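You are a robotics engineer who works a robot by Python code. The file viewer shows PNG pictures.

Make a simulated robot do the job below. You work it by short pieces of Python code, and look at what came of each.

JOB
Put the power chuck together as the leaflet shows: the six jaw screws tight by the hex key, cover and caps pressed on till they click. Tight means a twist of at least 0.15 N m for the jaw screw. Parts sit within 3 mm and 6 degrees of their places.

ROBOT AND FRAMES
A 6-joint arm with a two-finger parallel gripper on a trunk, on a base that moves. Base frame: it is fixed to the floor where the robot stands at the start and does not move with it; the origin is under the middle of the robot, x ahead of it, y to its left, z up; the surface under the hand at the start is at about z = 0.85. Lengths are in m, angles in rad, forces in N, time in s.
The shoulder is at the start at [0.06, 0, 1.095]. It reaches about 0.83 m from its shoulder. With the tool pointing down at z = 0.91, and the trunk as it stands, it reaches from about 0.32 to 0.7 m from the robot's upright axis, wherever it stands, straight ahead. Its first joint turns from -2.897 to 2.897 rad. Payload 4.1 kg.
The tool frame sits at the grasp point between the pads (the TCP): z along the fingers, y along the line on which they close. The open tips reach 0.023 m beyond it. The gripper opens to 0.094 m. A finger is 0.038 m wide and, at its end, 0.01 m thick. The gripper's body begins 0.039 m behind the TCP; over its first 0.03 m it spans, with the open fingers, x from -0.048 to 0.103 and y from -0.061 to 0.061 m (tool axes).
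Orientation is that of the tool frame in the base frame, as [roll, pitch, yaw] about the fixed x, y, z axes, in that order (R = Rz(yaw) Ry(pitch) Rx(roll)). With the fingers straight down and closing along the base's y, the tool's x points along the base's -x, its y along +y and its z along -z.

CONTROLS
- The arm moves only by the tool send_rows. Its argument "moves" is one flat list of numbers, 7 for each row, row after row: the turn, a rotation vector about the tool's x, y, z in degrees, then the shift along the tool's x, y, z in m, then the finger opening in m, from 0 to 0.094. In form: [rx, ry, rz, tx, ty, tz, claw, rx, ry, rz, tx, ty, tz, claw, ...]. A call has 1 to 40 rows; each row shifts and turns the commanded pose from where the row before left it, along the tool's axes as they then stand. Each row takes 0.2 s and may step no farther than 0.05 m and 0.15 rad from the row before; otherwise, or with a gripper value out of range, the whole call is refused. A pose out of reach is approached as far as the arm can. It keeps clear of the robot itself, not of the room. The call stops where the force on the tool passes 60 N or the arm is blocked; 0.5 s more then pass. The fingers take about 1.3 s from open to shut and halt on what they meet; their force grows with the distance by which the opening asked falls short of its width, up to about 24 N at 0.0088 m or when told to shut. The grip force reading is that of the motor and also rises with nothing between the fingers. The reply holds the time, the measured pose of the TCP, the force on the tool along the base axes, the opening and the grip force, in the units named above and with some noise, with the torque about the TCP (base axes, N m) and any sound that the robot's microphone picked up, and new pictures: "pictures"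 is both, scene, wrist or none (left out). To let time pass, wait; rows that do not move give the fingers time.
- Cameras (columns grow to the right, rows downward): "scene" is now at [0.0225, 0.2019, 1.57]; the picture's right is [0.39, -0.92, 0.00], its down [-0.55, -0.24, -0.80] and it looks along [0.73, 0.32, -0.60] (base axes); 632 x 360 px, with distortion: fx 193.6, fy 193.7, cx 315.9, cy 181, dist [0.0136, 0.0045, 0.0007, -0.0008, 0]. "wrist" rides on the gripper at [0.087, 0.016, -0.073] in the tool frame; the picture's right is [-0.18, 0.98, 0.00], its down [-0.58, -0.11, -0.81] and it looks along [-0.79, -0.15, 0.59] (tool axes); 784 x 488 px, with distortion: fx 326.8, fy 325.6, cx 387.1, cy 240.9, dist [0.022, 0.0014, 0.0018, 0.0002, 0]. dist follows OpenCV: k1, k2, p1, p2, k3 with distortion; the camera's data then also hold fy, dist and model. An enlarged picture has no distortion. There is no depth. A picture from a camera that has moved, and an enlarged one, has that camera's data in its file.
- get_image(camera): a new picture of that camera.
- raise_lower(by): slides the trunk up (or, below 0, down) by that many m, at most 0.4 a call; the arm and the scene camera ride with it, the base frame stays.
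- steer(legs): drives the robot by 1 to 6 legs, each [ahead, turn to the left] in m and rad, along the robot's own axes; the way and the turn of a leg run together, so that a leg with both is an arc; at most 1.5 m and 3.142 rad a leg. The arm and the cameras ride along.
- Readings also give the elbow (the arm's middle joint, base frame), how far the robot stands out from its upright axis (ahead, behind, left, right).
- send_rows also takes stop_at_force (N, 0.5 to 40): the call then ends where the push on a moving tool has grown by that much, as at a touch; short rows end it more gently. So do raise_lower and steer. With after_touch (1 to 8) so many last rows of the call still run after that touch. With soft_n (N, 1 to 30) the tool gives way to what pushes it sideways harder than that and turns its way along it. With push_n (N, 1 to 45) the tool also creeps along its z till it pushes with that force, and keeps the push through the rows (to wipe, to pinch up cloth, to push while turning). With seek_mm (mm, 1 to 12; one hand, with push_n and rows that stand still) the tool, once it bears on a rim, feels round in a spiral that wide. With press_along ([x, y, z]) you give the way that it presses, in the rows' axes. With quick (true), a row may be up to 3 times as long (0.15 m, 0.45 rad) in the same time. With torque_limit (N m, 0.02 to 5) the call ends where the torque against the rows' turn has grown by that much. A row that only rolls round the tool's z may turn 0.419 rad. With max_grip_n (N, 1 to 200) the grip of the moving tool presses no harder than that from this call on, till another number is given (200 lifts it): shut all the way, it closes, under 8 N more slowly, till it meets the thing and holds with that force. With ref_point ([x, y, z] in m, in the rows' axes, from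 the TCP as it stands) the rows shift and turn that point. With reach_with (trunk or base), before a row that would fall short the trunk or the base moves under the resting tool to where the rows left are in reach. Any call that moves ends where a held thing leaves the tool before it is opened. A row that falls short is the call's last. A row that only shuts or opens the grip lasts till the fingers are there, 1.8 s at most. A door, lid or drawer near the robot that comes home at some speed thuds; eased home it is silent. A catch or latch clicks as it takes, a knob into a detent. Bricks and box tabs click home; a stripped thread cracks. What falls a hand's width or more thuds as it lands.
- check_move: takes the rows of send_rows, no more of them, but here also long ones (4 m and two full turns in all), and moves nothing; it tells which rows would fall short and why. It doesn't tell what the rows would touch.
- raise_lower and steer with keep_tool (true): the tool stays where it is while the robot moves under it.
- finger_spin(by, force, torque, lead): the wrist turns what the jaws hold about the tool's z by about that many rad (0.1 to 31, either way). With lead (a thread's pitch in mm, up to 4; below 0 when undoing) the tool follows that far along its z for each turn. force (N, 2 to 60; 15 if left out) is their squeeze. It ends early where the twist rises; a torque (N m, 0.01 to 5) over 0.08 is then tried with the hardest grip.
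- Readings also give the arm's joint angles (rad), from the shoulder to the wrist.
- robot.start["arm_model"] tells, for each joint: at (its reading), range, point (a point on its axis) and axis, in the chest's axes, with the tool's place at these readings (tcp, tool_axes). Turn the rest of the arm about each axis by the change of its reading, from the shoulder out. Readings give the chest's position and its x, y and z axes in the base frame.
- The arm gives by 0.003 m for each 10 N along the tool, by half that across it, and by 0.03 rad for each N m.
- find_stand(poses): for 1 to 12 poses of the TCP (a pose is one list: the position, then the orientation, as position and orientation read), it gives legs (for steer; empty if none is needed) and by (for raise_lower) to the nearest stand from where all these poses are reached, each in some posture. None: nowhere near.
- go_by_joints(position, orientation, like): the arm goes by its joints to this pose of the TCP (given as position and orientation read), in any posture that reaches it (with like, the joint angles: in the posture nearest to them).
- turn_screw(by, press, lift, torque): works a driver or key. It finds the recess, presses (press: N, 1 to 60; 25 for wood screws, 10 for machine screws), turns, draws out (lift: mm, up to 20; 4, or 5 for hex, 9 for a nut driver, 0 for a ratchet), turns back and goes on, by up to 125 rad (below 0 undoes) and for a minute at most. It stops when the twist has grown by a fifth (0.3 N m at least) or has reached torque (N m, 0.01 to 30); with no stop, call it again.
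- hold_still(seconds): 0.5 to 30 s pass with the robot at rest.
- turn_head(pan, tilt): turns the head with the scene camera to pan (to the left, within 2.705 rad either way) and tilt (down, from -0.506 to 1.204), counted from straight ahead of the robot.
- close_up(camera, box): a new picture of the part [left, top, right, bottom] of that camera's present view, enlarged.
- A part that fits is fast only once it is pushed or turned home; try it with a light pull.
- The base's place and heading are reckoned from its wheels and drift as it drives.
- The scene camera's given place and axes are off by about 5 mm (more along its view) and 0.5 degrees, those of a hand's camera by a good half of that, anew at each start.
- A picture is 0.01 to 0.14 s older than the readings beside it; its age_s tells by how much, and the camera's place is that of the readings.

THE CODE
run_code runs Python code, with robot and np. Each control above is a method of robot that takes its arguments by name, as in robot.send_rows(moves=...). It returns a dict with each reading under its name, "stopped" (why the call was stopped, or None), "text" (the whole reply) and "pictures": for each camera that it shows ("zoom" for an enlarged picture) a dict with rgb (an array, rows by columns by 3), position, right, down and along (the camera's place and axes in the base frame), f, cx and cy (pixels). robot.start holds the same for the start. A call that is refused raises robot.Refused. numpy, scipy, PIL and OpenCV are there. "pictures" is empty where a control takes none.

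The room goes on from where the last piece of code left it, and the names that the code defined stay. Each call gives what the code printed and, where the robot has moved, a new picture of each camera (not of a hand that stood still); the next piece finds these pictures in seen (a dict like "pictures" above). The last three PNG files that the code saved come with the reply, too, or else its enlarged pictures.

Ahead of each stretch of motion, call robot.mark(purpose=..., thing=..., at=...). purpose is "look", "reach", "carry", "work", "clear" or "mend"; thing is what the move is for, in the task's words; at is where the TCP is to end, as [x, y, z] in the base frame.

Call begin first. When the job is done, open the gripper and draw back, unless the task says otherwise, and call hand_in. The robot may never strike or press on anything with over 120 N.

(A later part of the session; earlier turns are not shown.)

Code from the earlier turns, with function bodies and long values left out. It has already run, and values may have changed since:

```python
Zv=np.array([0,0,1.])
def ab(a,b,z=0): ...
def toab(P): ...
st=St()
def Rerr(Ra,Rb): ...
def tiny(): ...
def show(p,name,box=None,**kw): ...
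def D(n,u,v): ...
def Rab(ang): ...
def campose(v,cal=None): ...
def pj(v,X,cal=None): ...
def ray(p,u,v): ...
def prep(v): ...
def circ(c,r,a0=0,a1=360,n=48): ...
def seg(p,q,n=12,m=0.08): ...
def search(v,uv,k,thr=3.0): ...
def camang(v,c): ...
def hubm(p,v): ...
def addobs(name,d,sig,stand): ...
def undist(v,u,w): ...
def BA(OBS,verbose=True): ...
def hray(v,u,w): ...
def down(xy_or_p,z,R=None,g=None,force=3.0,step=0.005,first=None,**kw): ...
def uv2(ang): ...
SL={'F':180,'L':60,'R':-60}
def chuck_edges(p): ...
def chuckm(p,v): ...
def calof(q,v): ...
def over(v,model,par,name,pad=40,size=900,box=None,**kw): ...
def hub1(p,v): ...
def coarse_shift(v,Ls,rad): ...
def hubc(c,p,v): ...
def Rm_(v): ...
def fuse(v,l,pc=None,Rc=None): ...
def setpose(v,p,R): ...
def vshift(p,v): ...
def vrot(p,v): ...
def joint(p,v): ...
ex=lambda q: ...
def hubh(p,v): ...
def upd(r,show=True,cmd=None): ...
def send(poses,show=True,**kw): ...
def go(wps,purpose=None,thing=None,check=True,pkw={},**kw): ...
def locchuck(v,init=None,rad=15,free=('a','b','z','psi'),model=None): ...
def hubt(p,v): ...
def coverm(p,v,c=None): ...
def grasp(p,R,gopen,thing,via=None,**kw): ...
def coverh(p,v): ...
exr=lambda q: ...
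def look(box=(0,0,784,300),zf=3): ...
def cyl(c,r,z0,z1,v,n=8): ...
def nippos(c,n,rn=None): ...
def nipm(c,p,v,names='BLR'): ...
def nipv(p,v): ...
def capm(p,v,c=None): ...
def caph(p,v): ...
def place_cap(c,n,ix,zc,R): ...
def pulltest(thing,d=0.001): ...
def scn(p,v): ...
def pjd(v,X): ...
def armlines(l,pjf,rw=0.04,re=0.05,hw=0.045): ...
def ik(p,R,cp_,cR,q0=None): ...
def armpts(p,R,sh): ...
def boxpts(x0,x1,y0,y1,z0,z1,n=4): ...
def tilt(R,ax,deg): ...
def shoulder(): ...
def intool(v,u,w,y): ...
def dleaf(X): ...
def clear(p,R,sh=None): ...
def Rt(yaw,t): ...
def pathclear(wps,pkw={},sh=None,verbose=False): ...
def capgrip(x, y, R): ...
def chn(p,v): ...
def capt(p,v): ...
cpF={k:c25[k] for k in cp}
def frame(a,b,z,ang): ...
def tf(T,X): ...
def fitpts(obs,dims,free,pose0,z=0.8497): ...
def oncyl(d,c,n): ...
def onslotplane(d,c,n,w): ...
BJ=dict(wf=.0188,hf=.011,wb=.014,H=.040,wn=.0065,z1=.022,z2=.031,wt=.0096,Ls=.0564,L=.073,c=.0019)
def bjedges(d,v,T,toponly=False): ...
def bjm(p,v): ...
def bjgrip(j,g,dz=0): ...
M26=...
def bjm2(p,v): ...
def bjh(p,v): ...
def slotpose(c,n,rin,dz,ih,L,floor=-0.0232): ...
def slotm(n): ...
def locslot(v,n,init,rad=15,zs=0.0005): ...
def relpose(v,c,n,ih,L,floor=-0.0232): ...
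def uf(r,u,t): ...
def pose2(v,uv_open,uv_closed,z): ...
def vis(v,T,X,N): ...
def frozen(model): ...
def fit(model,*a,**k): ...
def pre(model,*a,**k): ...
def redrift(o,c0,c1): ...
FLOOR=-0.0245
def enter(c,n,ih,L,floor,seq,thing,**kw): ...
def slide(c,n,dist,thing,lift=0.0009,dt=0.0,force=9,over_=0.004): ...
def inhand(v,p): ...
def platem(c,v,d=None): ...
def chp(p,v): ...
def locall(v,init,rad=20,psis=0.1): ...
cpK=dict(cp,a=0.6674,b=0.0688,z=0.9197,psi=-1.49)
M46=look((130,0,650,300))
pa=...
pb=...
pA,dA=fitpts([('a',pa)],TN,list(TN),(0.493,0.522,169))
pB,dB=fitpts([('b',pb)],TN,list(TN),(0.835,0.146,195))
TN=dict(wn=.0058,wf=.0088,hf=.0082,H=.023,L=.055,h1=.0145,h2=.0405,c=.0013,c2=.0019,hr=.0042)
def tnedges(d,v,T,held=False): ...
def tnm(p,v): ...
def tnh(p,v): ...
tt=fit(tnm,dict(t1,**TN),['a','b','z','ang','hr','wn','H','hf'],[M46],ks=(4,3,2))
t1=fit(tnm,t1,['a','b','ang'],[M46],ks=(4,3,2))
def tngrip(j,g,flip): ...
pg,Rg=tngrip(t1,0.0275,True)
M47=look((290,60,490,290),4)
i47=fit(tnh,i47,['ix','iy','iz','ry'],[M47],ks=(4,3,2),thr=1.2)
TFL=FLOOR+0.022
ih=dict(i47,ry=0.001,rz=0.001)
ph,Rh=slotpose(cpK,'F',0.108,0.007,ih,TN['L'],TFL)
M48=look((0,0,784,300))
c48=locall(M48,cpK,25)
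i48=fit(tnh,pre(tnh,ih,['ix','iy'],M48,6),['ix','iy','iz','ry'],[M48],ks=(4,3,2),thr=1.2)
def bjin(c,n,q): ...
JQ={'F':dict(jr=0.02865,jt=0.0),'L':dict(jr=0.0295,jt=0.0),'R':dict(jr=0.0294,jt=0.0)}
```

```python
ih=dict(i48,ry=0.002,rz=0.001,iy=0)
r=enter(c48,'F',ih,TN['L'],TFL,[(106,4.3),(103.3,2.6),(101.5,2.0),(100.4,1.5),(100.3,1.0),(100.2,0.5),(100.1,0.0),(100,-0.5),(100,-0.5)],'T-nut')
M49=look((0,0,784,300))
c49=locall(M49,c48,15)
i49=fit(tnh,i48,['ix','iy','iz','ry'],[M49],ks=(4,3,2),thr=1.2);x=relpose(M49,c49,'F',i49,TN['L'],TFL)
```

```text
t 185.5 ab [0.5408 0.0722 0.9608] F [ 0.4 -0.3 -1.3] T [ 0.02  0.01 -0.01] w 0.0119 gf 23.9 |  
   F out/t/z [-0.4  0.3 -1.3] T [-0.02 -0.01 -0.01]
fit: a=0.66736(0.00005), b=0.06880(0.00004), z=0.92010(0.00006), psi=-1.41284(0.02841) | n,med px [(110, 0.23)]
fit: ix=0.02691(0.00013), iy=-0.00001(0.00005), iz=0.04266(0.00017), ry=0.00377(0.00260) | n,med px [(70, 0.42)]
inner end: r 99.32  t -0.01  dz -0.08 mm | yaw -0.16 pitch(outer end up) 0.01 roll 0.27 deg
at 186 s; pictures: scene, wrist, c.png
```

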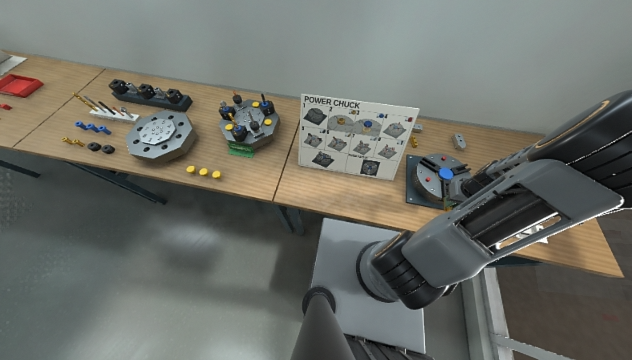

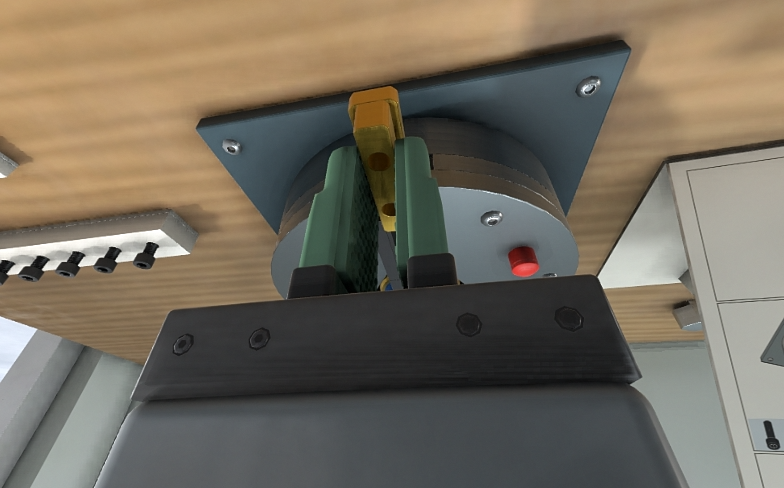

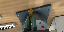

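```python
r=slide(dict(psi=-1.47),'F',x[0]-0.0455,'T-nut',lift=0.0001,force=6,over_=0.003)
M50=look((0,0,784,300))
c50=locall(M50,c49,15)
i50=fit(tnh,i49,['ix','iy','iz','ry'],[M50],ks=(4,3,2),thr=1.2);x=relpose(M50,c50,'F',i50,TN['L'],TFL)
over(M50,lambda p,v:chp(c50,v)+tnh(i50,v)+bjedges(BJ,v,bjin(c50,'F',JQ['F']),True),c50,'a.png',size=900,gamma=0.7,box=[800,150,1500,800])
```

```text
t 188.3 ab [0.5939 0.0703 0.9599] F [-4.4  0.4  1. ] T [0.02 0.06 0.02] w 0.0119 gf 23.7 |  
   F out/t/z [ 4.4 -0.3  1. ] T [-0.01 -0.06  0.02]
   slid mm 54.1
fit: a=0.66785(0.00004), b=0.06883(0.00003), z=0.91998(0.00004), psi=-1.42520(0.02346) | n,med px [(147, 0.33)]
fit: ix=0.02694(0.00012), iy=-0.00005(0.00005), iz=0.04264(0.00017), ry=0.00333(0.00242) | n,med px [(73, 0.47)]
inner end: r 45.84  t 0.42  dz -0.20 mm | yaw -0.07 pitch(outer end up) 0.21 roll 0.06 deg
at 188 s; pictures: scene, wrist, c.png, a.png
```

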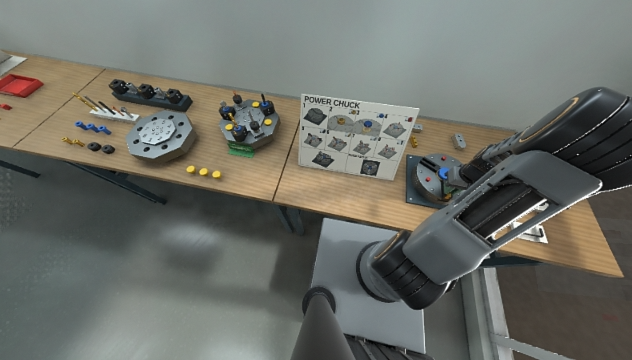

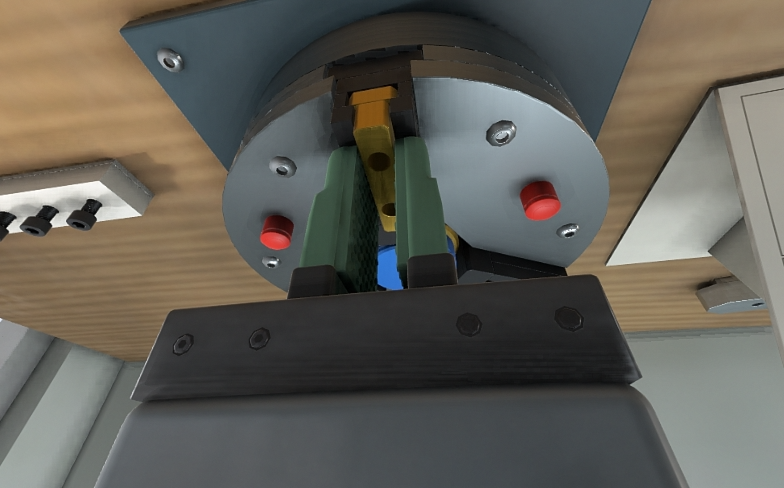

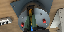

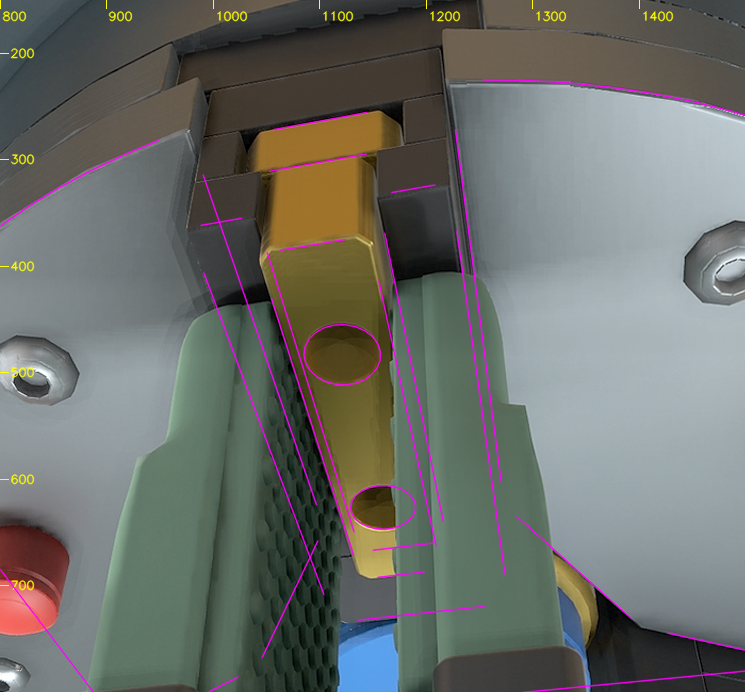

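```python
robot.mark(purpose='clear',thing='T-nut',at=[float(x) for x in st.p+[0,0,0.05]])
r=send([(st.p+ab(-0.0015,0,0.0005),st.R,0.024)],show=False)
t2=dict(a=pB[0,0],b=pB[0,1],z=0.8497,ang=pB[0,2]);pg,Rg=tngrip(t2,0.0275,True);print(toab(pg))
r=go([(st.p+[0,0,0.04],st.R,0.028),(pg+ab(-0.237,0,0.11),Rg,0.03)],'reach','second T-nut',pkw=dict(blend=0.03))
M51=look((0,0,784,300))
robot.mark(purpose='reach',thing='second T-nut',at=[float(x) for x in pg+[0,0,0.11]])
r=upd(robot.steer(legs=[[0.24,0]]));print(toab(r['chest position']),r['robot x, y, heading'])
r=go([(pg+[0,0,0.055],Rg,0.028)],'reach','second T-nut')
M52=look((0,0,784,300))
t2=fit(tnm,pre(tnm,t2,['a','b'],M52,70),['a','b','ang'],[M52],ks=(8,5,3,2))
over(M52,tnm,t2,'a.png',size=1100,box=[500,0,1900,800])
show(M51,'b.png',size=900)
```

```text
[0.8625 0.1537 0.892 ]
t 190.5 ab [0.6267 0.1538 1.0022] F [-0.1  0.7 -0.1] T [ 0.   -0.01 -0.02] w 0.0288 gf 0.2 |  
   meas-cmd mm [1.2 0.2 0.2] deg [-0.33 -0.19 -0.18] q [0.41, 0.422, 0.0, 2.073, -0.009, 0.646, -0.637]
t 192.5 ab [0.8632 0.1557 1.0023] F [-0.4 -0.7 -0.7] T [-0.    0.04 -0.02] w 0.0288 gf 0.0 |  
[0.4424 0.311  1.1573] [0.264, 0.4689, 0.443]
t 193.5 ab [0.862  0.1536 0.9464] F [ 0.2 -0.7 -0.7] T [0.02 0.05 0.02] w 0.0288 gf 0.0 |  
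   meas-cmd mm [-0.5 -0.1 -0.6] deg [-0.12 -0.09 -0.06] q [0.417, 0.567, 0.0, 2.068, -0.007, 0.506, -0.644]
fit: a=0.83635(0.00004), b=0.14908(0.00006), ang=193.39360(0.13266) | n,med px [(103, 0.52)]
at 193 s; pictures: scene, wrist, c.png, a.png, b.png
```

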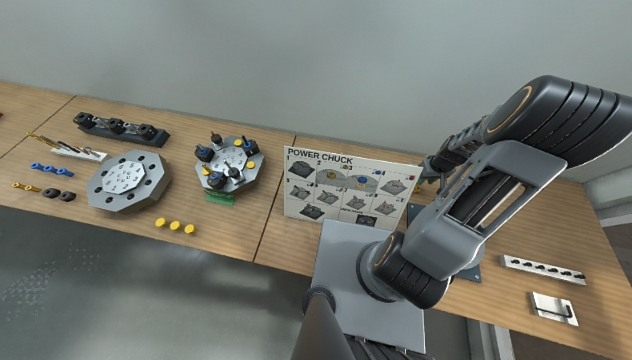

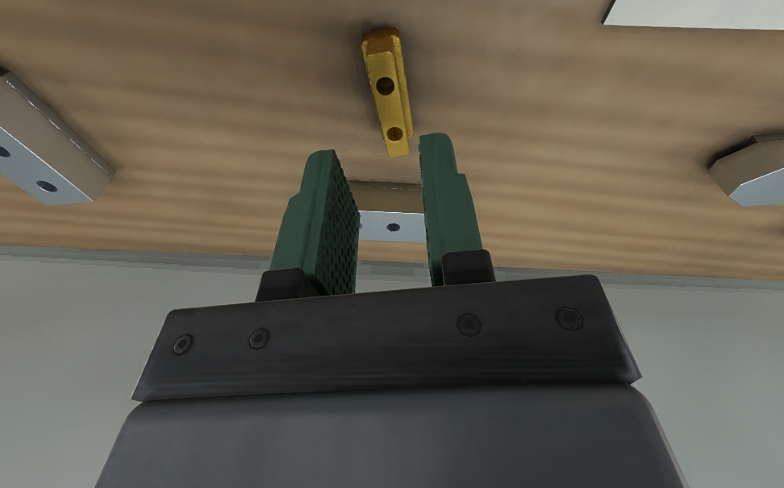

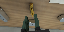

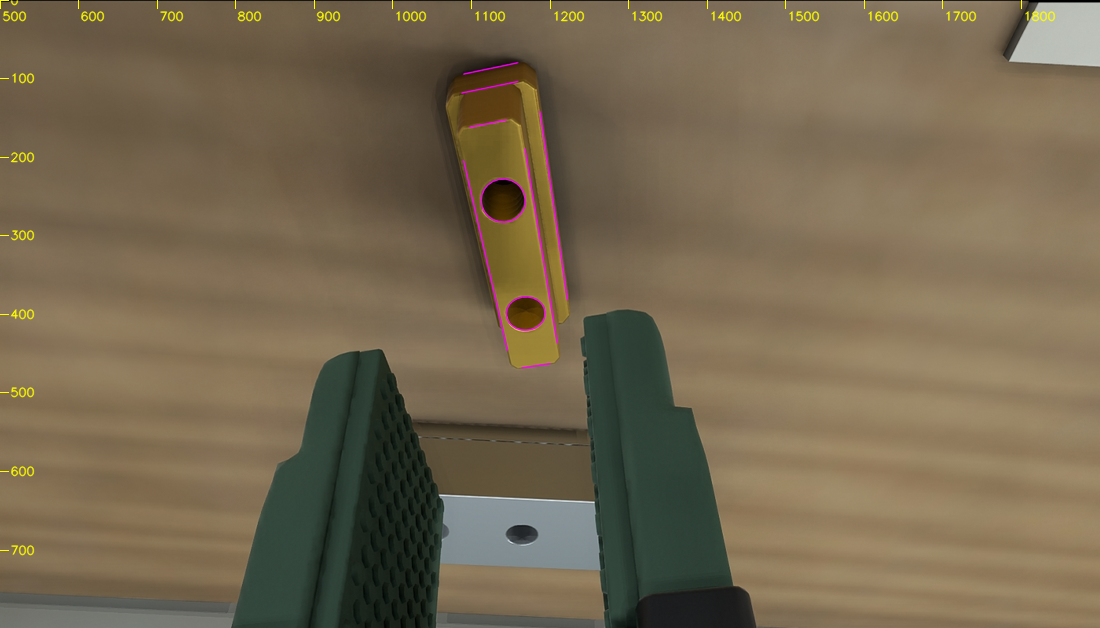

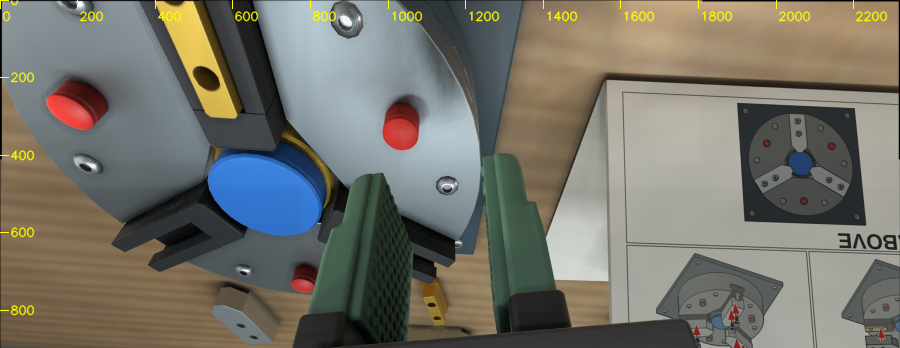

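```python
cpF.update(a=0.6635,b=0.0695,psi=-1.48)
pg,Rg=tngrip(t2,0.0275,True)
r=grasp(pg+[0,0,0.0003],Rg,0.024,'second T-nut')
M53=look((290,60,490,290),4)
i53=dict(ix=-0.0275,iy=0,iz=0.0426,rx=0,ry=0,rz=0)
i53=fit(tnh,pre(tnh,i53,['ix','iy'],M53,20),['ix','iy','iz','ry'],[M53],ks=(6,4,3,2),thr=1.2)
print('tool tilt at pick',Rerr(Rg,st.R).round(2),'TCP over table',st.p[2]-0.8497)
assert 0.0415<i53['iz']<0.0445
ih=dict(i53,ry=0.002,rz=0.001)
ph,Rh=slotpose(cpF,'R',0.110,0.007,ih,TN['L'],TFL)
r=go([(pg+[0,0,0.09],Rg,0.0),(ph+ab(0.03,0.0,0.03),Rab(130),0.0),(ph,Rh,0.0)],'carry','second T-nut',pkw=dict(blend=0.04))
M54=look((0,0,784,300))
def locjaw(v,n,c,q):
    m=lambda p,vv:bjedges(BJ,vv,bjin(c,n,p),True)
    return fit(m,dict(q,jz=0,jy=0),['jr','jt','jz','jy'],[v],ks=(5,3,2),thr=1.2,prior={'jz':(0,0.0003),'jy':(0,0.3)})
c54=locall(M54,cpF,25);q54=locjaw(M54,'R',c54,JQ['R'])
i54=fit(tnh,pre(tnh,ih,['ix','iy'],M54,6),['ix','iy','iz','ry'],[M54],ks=(4,3,2),thr=1.2);x=relpose(M54,c54,'R',i54,TN['L'],TFL)
over(M54,lambda p,v:chp(c54,v)+tnh(i54,v)+bjedges(BJ,v,bjin(c54,'R',q54),True),c54,'a.png',size=1000,gamma=0.7,box=[600,0,1800,800])
```

```text
t 194.9 ab [0.8638 0.1554 0.8945] F [ 0.   0.3 -0.6] T [ 0.04 -0.02  0.02] w 0.012 gf 23.1 |  
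fit: ix=-0.02673(0.00009), iy=-0.00000(0.00004), iz=0.04342(0.00011), ry=0.00404(0.00180) | n,med px [(71, 0.41)]
tool tilt at pick [-0.14  0.01  0.18] TCP over table 0.04399685415685861
t 198.1 ab [ 0.7309 -0.0521  0.9658] F [ 0.8  0.2 -1. ] T [-0.01 -0.04  0.03] w 0.012 gf 24.4 |  
   meas-cmd mm [ 1.4 -0.2 -1.8] deg [ 0.18  0.08 -0.03] q [1.016, 0.592, 0.0, 1.929, 0.003, 0.621, 0.059]
fit: a=0.66415(0.00008), b=0.06984(0.00011), z=0.91971(0.00019), psi=-1.39849(0.05417) | n,med px [(32, 0.4)]
fit: jr=0.02978(0.00012), jt=0.00030(0.00006), jz=0.00020(0.00020), jy=-0.32716(0.19626) | n,med px [(26, 0.37)]
fit: ix=-0.02730(0.00012), iy=-0.00007(0.00005), iz=0.04368(0.00014), ry=-0.00294(0.00226) | n,med px [(63, 0.35)]
inner end: r 111.15  t 0.10  dz 4.91 mm | yaw -0.12 pitch(outer end up) 0.15 roll 0.10 deg
at 198 s; pictures: scene, wrist, c.png, a.png
```

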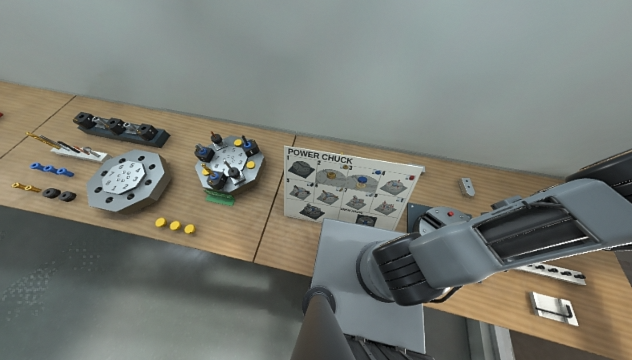

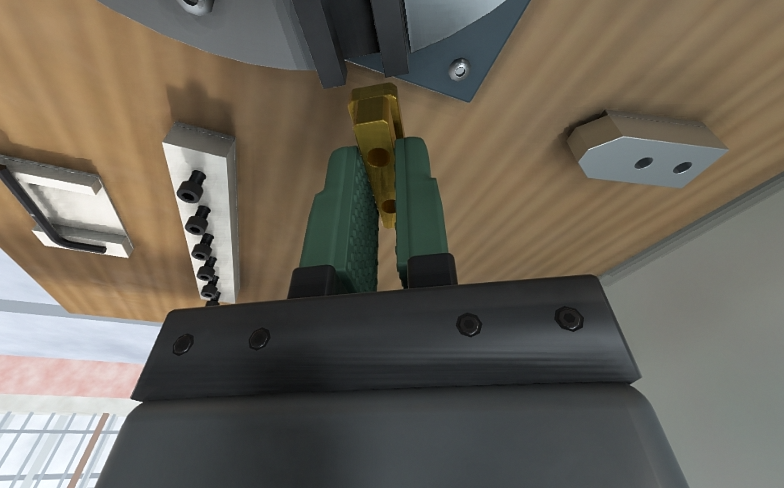

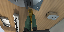

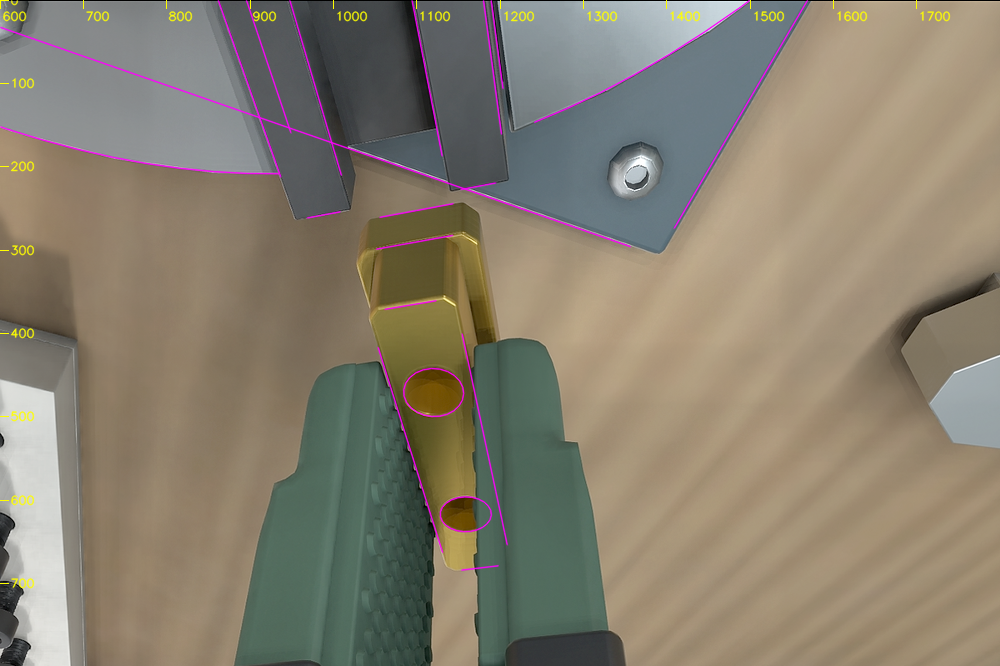

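```python
def tn_insert(v,c,n,q,ih,thing):
    e=(q['jr']+BJ['L'])*1000;c=dict(c,dt=q['jt']*0.7)
    r=enter(c,n,ih,TN['L'],TFL,[(e+4.5,3.6),(e+1.8,2.4),(e,1.9),(e-1.1,1.5),(e-1.2,1.0),(e-1.3,0.5),(e-1.4,0.0),(e-1.5,-0.4),(e-1.5,-0.4)],thing)
    v2=look((0,0,784,300));c2=locall(v2,c,15)
    i2=fit(tnh,ih,['ix','iy','iz','ry'],[v2],ks=(4,3,2),thr=1.2);x=relpose(v2,c2,n,i2,TN['L'],TFL)
    u,t=uv2(SL[n]+c['psi']);F=np.array(r['contact_force'])
    if F@u<2.0 and x[0]*1000<e-0.8:
        r=slide(dict(psi=-1.47),n,x[0]-(q['jr']+BJ['L']-BJ['Ls']),thing,lift=max(0,F[2]+1.2)*0.00025,force=6,over_=0.003,dt=np.clip(q['jt']*0.7-x[1],-0.0005,0.0005))
        v3=look((0,0,784,300));c3=locchuck(v3,c2,15)
        i3=fit(tnh,i2,['ix','iy','iz','ry'],[v3],ks=(4,3,2),thr=1.2);x=relpose(v3,c3,n,i3,TN['L'],TFL)
        over(v3,lambda p,v:chuckm(c3,v)+tnh(i3,v)+bjedges(BJ,v,bjin(c3,n,q),True),c3,'a.png',size=800,gamma=0.7,box=[700,0,1600,800])
        return x,v3,c3
    print('not entered');return x,v2,c2
x,M56,c56=tn_insert(M54,c54,'R',q54,dict(i54,ry=0.0,rz=0.001,iy=0),'second T-nut')
```

```text
t 200.0 ab [ 0.7247 -0.0428  0.9613] F [-0.3 -1.4  0.6] T [0.01 0.02 0.  ] w 0.012 gf 23.6 |  
   F out/t/z [ 1.1 -1.   0.6] T [-0.01  0.02  0.  ]
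fit: a=0.66400(0.00009), b=0.07048(0.00013), z=0.91972(0.00017), psi=-1.28157(0.05267) | n,med px [(42, 0.52)]
fit: ix=-0.02719(0.00015), iy=-0.00007(0.00005), iz=0.04362(0.00015), ry=-0.00167(0.00258) | n,med px [(63, 0.45)]
inner end: r 100.73  t -0.80  dz 0.14 mm | yaw -0.19 pitch(outer end up) 0.11 roll 0.05 deg
t 202.9 ab [0.6998 0.0044 0.9616] F [ 0.5 -4.  -0.1] T [-0.07  0.01  0.02] w 0.012 gf 23.7 |  
   F out/t/z [ 3.7 -1.5 -0.1] T [-0.04 -0.06  0.02]
   slid mm 53.4
fit: a=0.66427(0.00006), b=0.07024(0.00015), z=0.92052(0.00010), psi=-1.29838(0.07662) | n,med px [(60, 0.23)]
fit: ix=-0.02588(0.00079), iy=0.00014(0.00014), iz=0.04295(0.00044), ry=0.01319(0.00862) | n,med px [(48, 0.27)]
inner end: r 45.46  t -0.16  dz 1.53 mm | yaw -0.25 pitch(outer end up) -0.56 roll 0.13 deg
at 203 s; pictures: scene, wrist, c.png, a.png
```

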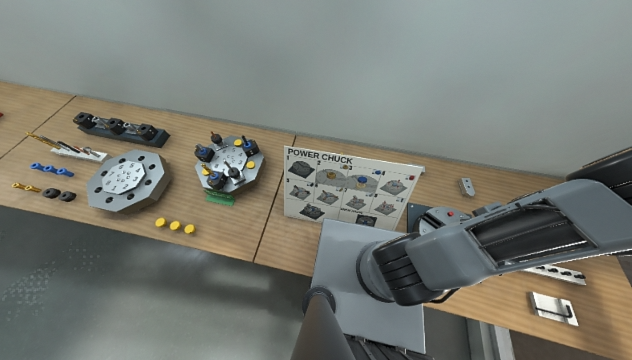

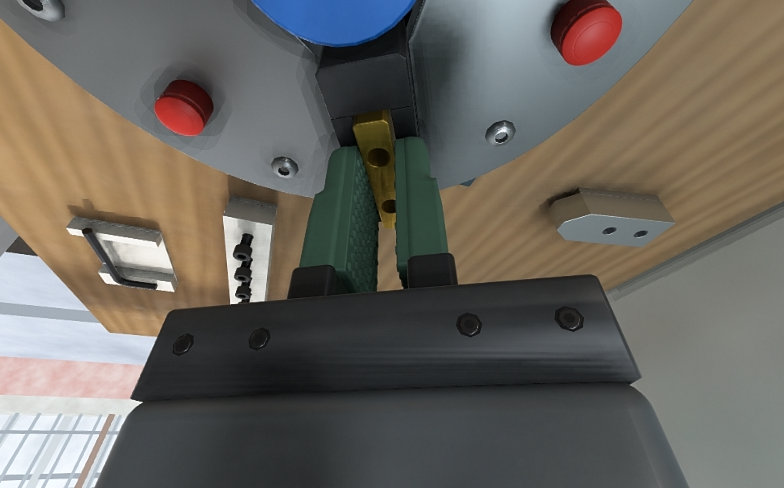

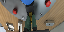

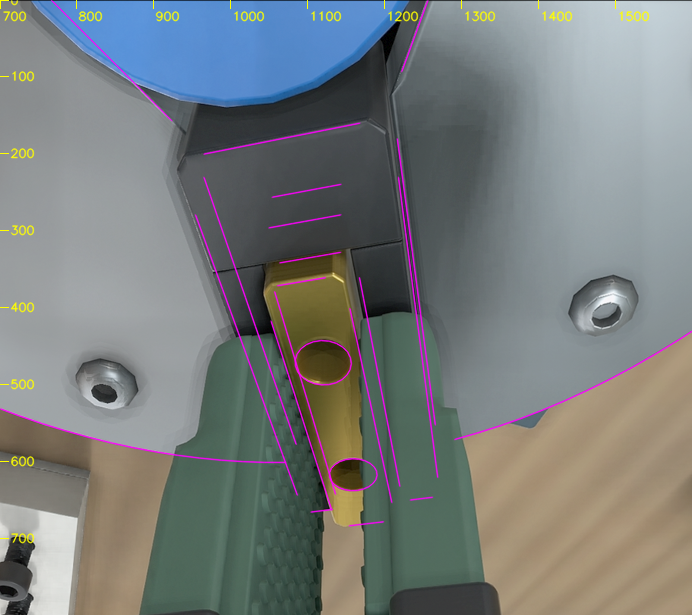

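```python
t3=dict(a=0.9424-0.0275*np.cos(np.radians(28)),b=0.4912+0.0275*np.sin(np.radians(28)),z=0.8497,ang=152)
t3=fit(tnm,pre(tnm,t3,['a','b'],M26,20),['a','b','ang'],[M26],ks=(6,4,3))
t3['a']+=0.001;t3['b']+=0.001
pg,Rg=tngrip(t3,TN['L']-0.019,True);print(toab(pg),clear(pg,Rg))
u,t=uv2(SL['R']-1.47)
robot.mark(purpose='clear',thing='second T-nut',at=[float(x) for x in st.p+[0,0,0.05]])
r=send([(st.p+u*0.0013+Zv*0.0003,st.R,0.024)],show=False)
wps=[(st.p+[0,0,0.045],st.R,0.028),(ab(0.92,0.10,1.04),Rab(150),0.028),(ab(0.94,0.40,1.04),Rab(152),0.028),(pg+[0,0,0.09],Rg,0.028),(pg+[0,0,0.055],Rg,0.028)]
pk=dict(blend=0.06,v=0.045)
if pathclear(wps,pk)>20:
    r=go(wps,'reach','third T-nut',pkw=pk)
    M57=look((0,0,784,300))
    t3=fit(tnm,pre(tnm,t3,['a','b'],M57,40),['a','b','ang'],[M57],ks=(8,5,3,2))
    over(M57,tnm,t3,'a.png',size=1100,box=[100,0,1900,850])
```

```text
fit: a=0.91640(0.00008), b=0.50618(0.00010), ang=151.54999(0.20666) | n,med px [(108, 0.42)]
[0.9341 0.4981 0.892 ] [0.0577 0.1025 0.0578 0.05  ]
rows 18 min clearance [forearm,hand,gripper,wall] mm [77. 93. 38. 46.] at rows [17  9  8 13]
t 207.9 ab [0.9321 0.5012 0.947 ] F [-0.4 -0.1 -0.1] T [ 0.02 -0.02  0.02] w 0.028 gf 0.0 |  
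   meas-cmd mm [-2.  3. -0.] deg [-0.18  0.53  0.11] q [-0.407, 0.726, 0.0, 1.749, 0.003, 0.672, 0.906]
fit: a=0.91718(0.00005), b=0.50708(0.00007), ang=152.08891(0.14367) | n,med px [(109, 0.65)]
at 208 s; pictures: scene, wrist, c.png, a.png
```

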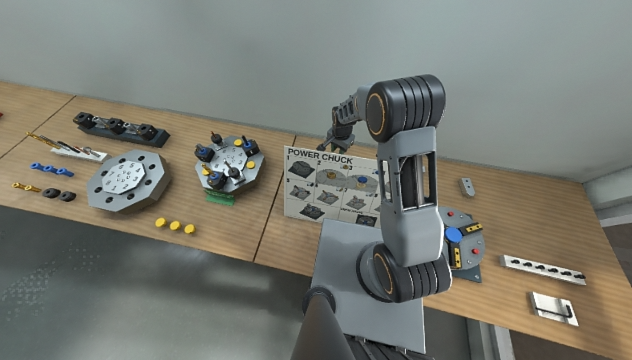

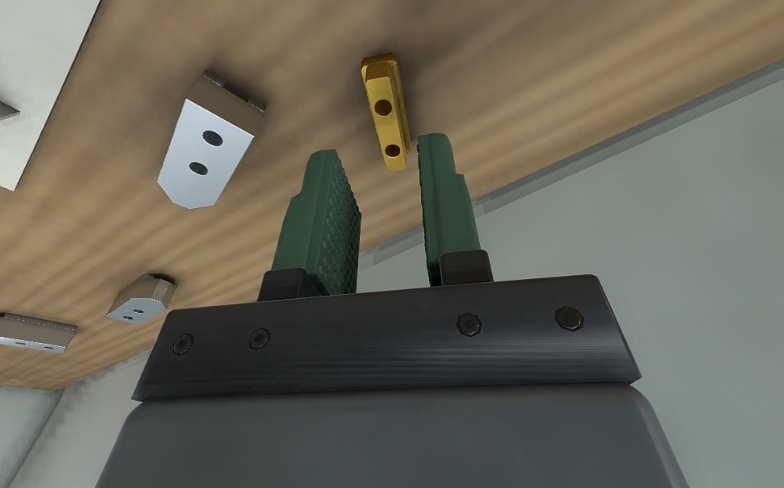

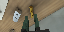

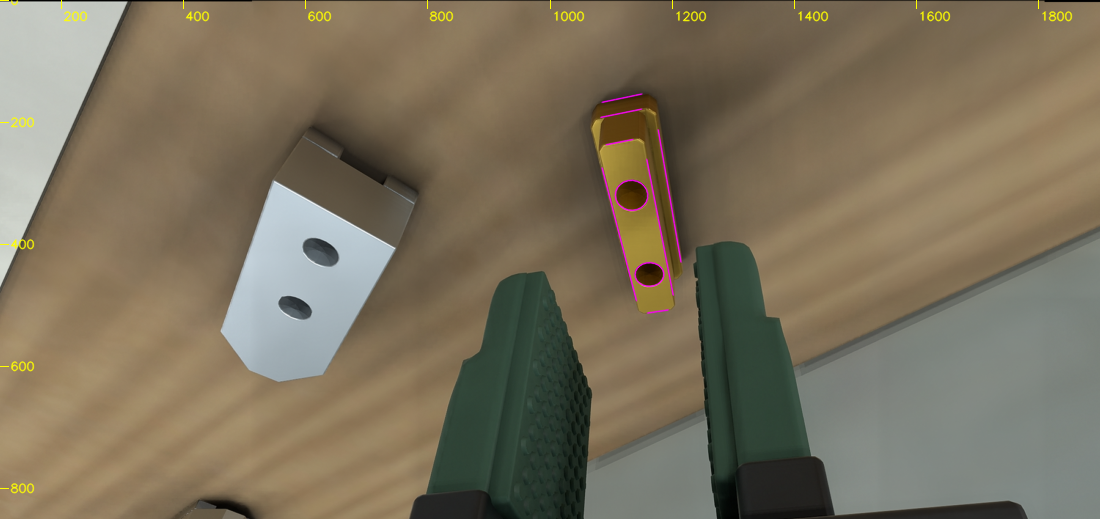

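```python
pg,Rg=tngrip(t3,TN['L']-0.019,True)
r=grasp(pg+[0,0,0.0002],Rg,0.024,'third T-nut')
M58=look((290,60,490,290),4)
i58=dict(ix=-0.036,iy=0,iz=0.0426,rx=0,ry=0,rz=0)
i58=fit(tnh,pre(tnh,i58,['ix','iy'],M58,20),['ix','iy','iz','ry'],[M58],ks=(6,4,3,2),thr=1.2)
print('tool tilt at pick',Rerr(Rg,st.R).round(2),'TCP over table',st.p[2]-0.8497)
assert 0.0415<i58['iz']<0.0445
ih=dict(i58,ry=0.001,rz=0.001)
ph,Rh=slotpose(cpF,'L',0.1085,0.010,ih,TN['L'],TFL)
wps=[(pg+[0,0,0.10],Rg,0.0),(ab(0.94,0.40,1.05),Rab(160),0.0),(ab(0.93,0.10,1.05),Rab(185),0.0),(ab(0.76,0.09,1.04),Rab(228),0.0),(ph+ab(-0.001,-0.003,0.035),Rh,0.0),(ph,Rh,0.0)]
pk=dict(blend=0.06,v=0.042)
if pathclear(wps,pk)>12:
    r=go(wps,'carry','third T-nut',pkw=pk)
    M59=look((0,0,784,300))
    c59=locall(M59,cpF,25);q59=locjaw(M59,'L',c59,JQ['L'])
    i59=fit(tnh,pre(tnh,ih,['ix','iy'],M59,6),['ix','iy','iz','ry'],[M59],ks=(4,3,2),thr=1.2);x=relpose(M59,c59,'L',i59,TN['L'],TFL)
    over(M59,lambda p,v:chp(c59,v)+tnh(i59,v)+bjedges(BJ,v,bjin(c59,'L',q59),True),c59,'a.png',size=1000,gamma=0.7,box=[600,0,1800,800])
```

```text
t 209.5 ab [0.9356 0.4965 0.8919] F [-0.5 -0.3  0. ] T [-0.01 -0.    0.  ] w 0.012 gf 24.4 |  
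fit: ix=-0.03552(0.00011), iy=-0.00026(0.00004), iz=0.04271(0.00014), ry=-0.00123(0.00185) | n,med px [(63, 0.34)]
tool tilt at pick [ 0.09 -0.   -0.17] TCP over table 0.041760822830197775
rows 22 min clearance [forearm,hand,gripper,wall] mm [55. 31. 14. 46.] at rows [21 21 21  5]
t 214.4 ab [0.7306 0.1786 0.9696] F [-0.  -0.5 -0.7] T [-0.02  0.01 -0.03] w 0.012 gf 24.0 |  
   meas-cmd mm [ 0.5 -0.1 -0.3] deg [ 0.33 -0.13  0.3 ] q [0.539, 0.253, 0.0, 2.534, 0.019, 0.353, -1.58]
fit: a=0.66316(0.00011), b=0.07067(0.00011), z=0.91985(0.00019), psi=-1.39652(0.05746) | n,med px [(42, 0.7)]
fit: jr=-0.06670(nan), jt=0.00013(nan), jz=-0.00000(nan), jy=-0.00000(nan) | n,med px [(0, None)]
fit: ix=-0.03545(0.00014), iy=-0.00024(0.00005), iz=0.04269(0.00018), ry=0.00048(0.00253) | n,med px [(68, 0.33)]
inner end: r 107.74  t -1.15  dz 9.49 mm | yaw 0.22 pitch(outer end up) 0.34 roll -0.15 deg
at 214 s; pictures: scene, wrist, c.png, a.png
```

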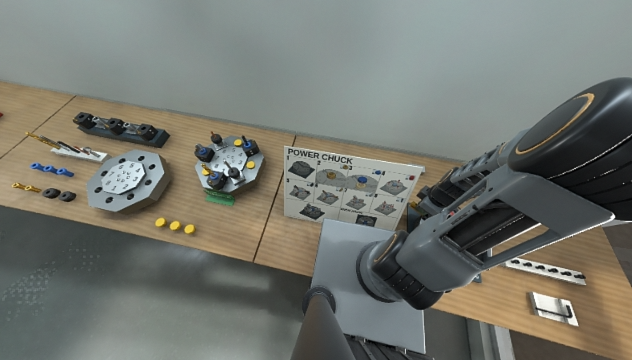

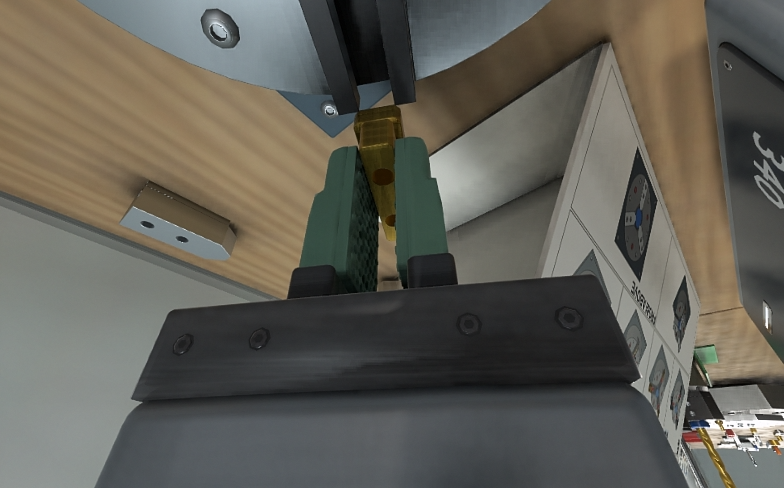

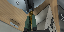

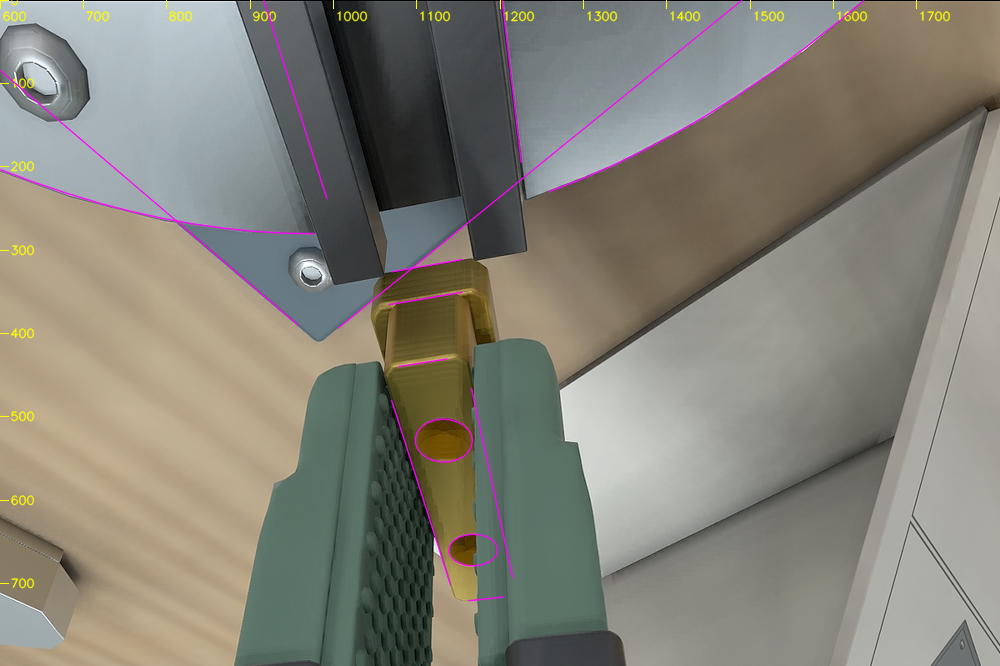

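```python
def locjaw(v,n,c,q):
    m=lambda p,vv:bjedges(BJ,vv,bjin(c,n,p),True)
    q0=pre(m,dict(q,jz=0,jy=0),['jr','jt'],v,16)
    return fit(m,q0,['jr','jt','jz','jy'],[v],ks=(5,3,2),thr=1.2,prior={'jz':(0,0.0003),'jy':(0,0.3),'jr':(q0['jr'],0.002)})
q59=locjaw(M59,'L',c59,JQ['L'])
over(M59,lambda p,v:chp(c59,v)+tnh(i59,v)+bjedges(BJ,v,bjin(c59,'L',q59),True),c59,'a.png',size=700,gamma=0.7,box=[850,0,1350,450])
```

```text
fit: jr=0.03016(0.00016), jt=0.00034(0.00007), jz=0.00019(0.00025), jy=0.26990(0.14083) | n,med px [(34, 0.25)]
at 214 s; pictures: a.png
```

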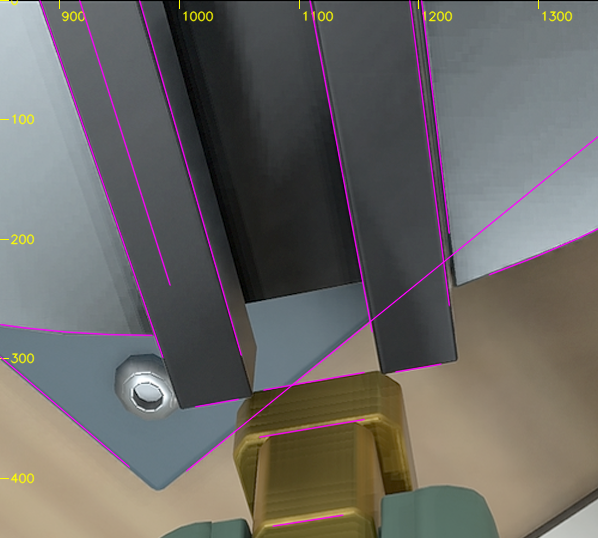

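```python
x,M61,c61=tn_insert(M59,c59,'L',q59,dict(i59,ry=0.0005,rz=0.001,iy=-0.0001),'third T-nut')
```

```text
t 216.3 ab [0.726  0.1736 0.9598] F [-0.2 -0.4  0.8] T [-0.07  0.07  0.  ] w 0.012 gf 23.6 |  
   F out/t/z [-0.4 -0.   0.8] T [0.02 0.09 0.  ]
fit: a=0.66248(0.00010), b=0.07011(0.00009), z=0.91965(0.00014), psi=-1.37748(0.04549) | n,med px [(49, 0.22)]
fit: ix=-0.03552(0.00016), iy=-0.00026(0.00006), iz=0.04275(0.00017), ry=0.00014(0.00251) | n,med px [(68, 0.39)]
inner end: r 101.99  t -0.12  dz -0.40 mm | yaw -0.22 pitch(outer end up) -0.03 roll -0.12 deg
t 219.7 ab [0.6972 0.1272 0.9602] F [ 1.1  0.3 -0.4] T [ 0.02 -0.02  0.  ] w 0.012 gf 24.4 | stopped in row 13: the force on the tool changed by as much as was asked; the commanded pose now lies on the r 
   F out/t/z [ 0.8 -0.8 -0.4] T [-0.01 -0.03  0.  ]
   slid mm 54.7
fit: a=0.66299(0.00010), b=0.07019(0.00010), z=0.92014(0.00008), psi=-1.51597(0.08218) | n,med px [(64, 0.28)]
fit: ix=-0.03733(0.00081), iy=-0.00042(0.00016), iz=0.04375(0.00045), ry=-0.01674(0.00776) | n,med px [(53, 0.19)]
inner end: r 49.17  t 0.39  dz -2.31 mm | yaw -0.04 pitch(outer end up) 1.12 roll -0.06 deg
at 220 s; pictures: scene, wrist, c.png, a.png
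```

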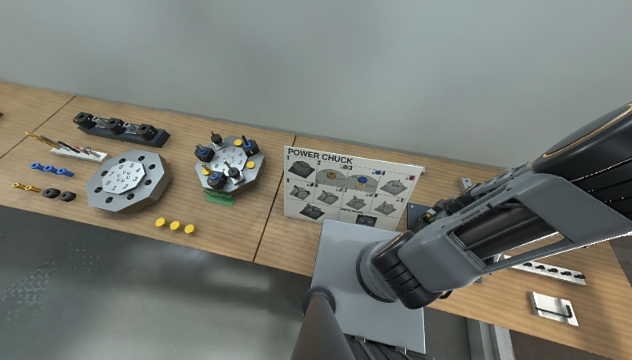

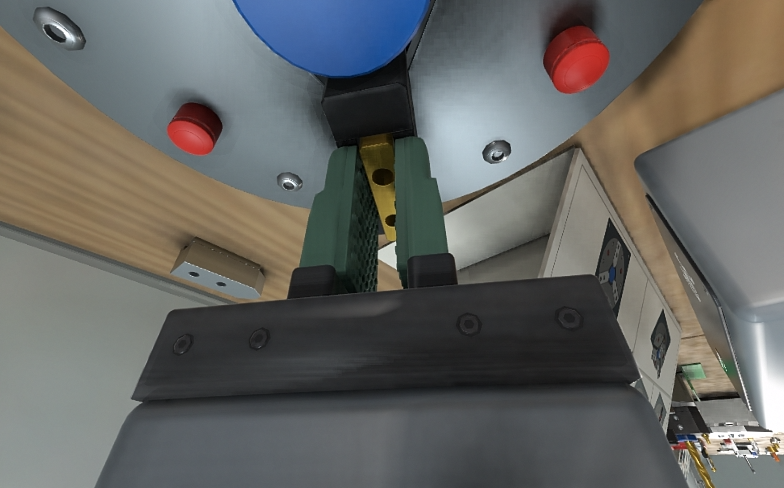

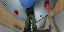

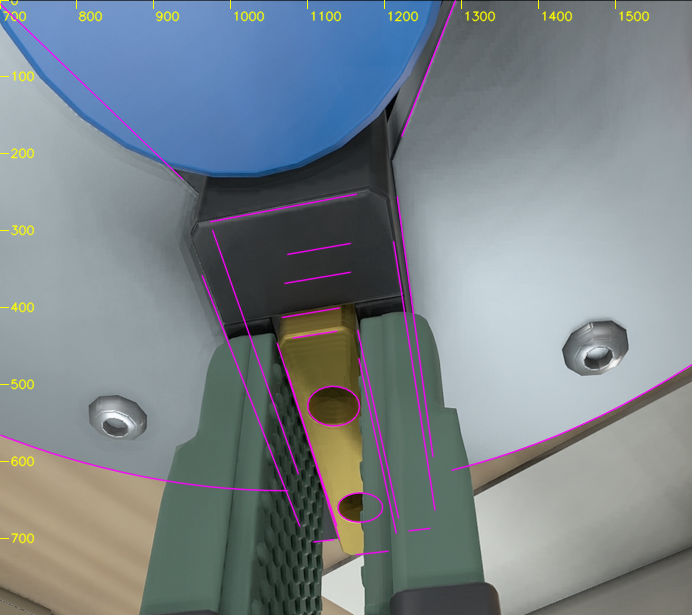

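```python
robot.mark(purpose='clear',thing='third T-nut',at=[float(x) for x in st.p+[0,0,0.04]])
r=send([(st.p,st.R,0.026)],show=False)
r=go([(st.p+[0,0,0.042],st.R,0.044)])
M62=look((0,0,784,300))
c62=locchuck(M62,c61,15);q62=locjaw(M62,'L',c62,q59)
def tnin(c,n,q):
    u,t=uv2(SL[n]+c['psi']);T=frame(c['a'],c['b'],c['z']+TFL+q.get('nz',0),SL[n]+c['psi']+q.get('ny',0));T[:3,3]+=u*(q['nr_']+TN['L'])+t*q['nt_'];return T
def tntop(v,T):
    d=TN;wn,H,L,c=d['wn'],d['H'],d['L'],d['c']
    E=[circ([-d['h1'],0,H],d['hr'],n=24),circ([-d['h2'],0,H],d['hr'],n=24)]+[seg([-c,s*wn,H],[-L+c,s*wn,H],14) for s in(1,-1)]+[seg([x,wn-c,H],[x,-wn+c,H],5,.12) for x in(0,-L)]
    return [tf(T,X) for X in E]
def loctn(v,n,c,q):
    m=lambda p,vv:tntop(vv,tnin(c,n,p))
    q0=pre(m,dict(q,nz=0,ny=0),['nr_','nt_'],v,14)
    return fit(m,q0,['nr_','nt_','nz','ny'],[v],ks=(5,3,2),thr=1.2,prior={'nz':(0,0.0002),'ny':(0,0.4),'nr_':(q0['nr_'],0.002)})
n62=loctn(M62,'L',c62,dict(nr_=0.047,nt_=0.0))
over(M62,lambda p,v:chuckm(c62,v)+tntop(v,tnin(c62,'L',n62))+bjedges(BJ,v,bjin(c62,'L',q62),True),c62,'a.png',size=700,gamma=0.7,box=[850,0,1450,600])
show(M57,'b.png',box=[420,180,820,650],size=700,gamma=0.8);show(M54,'c.png',box=[1660,300,2220,600],size=1000,gamma=0.8)
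```

```text
t 221.4 ab [0.6965 0.1273 1.0018] F [-0.5 -0.4  0. ] T [-0.02  0.04 -0.02] w 0.0442 gf 0.1 |  
   meas-cmd mm [-0.7 -0.1 -0.2] deg [-0.11 -0.01 -0.03] q [0.763, 0.141, 0.0, 2.519, 0.002, 0.48, -1.78]
fit: a=0.66307(0.00012), b=0.06993(0.00012), z=0.91943(0.00014), psi=-1.36582(0.06129) | n,med px [(71, 0.29)]
fit: jr=0.02988(0.00010), jt=0.00015(0.00007), jz=-0.00020(0.00022), jy=-0.01315(0.09521) | n,med px [(70, 0.27)]
fit: nr_=0.04698(0.00013), nt_=0.00050(0.00008), nz=0.00008(0.00017), ny=-0.13897(0.12466) | n,med px [(86, 0.37)]
at 221 s; pictures: scene, wrist, a.png, b.png, c.png
```

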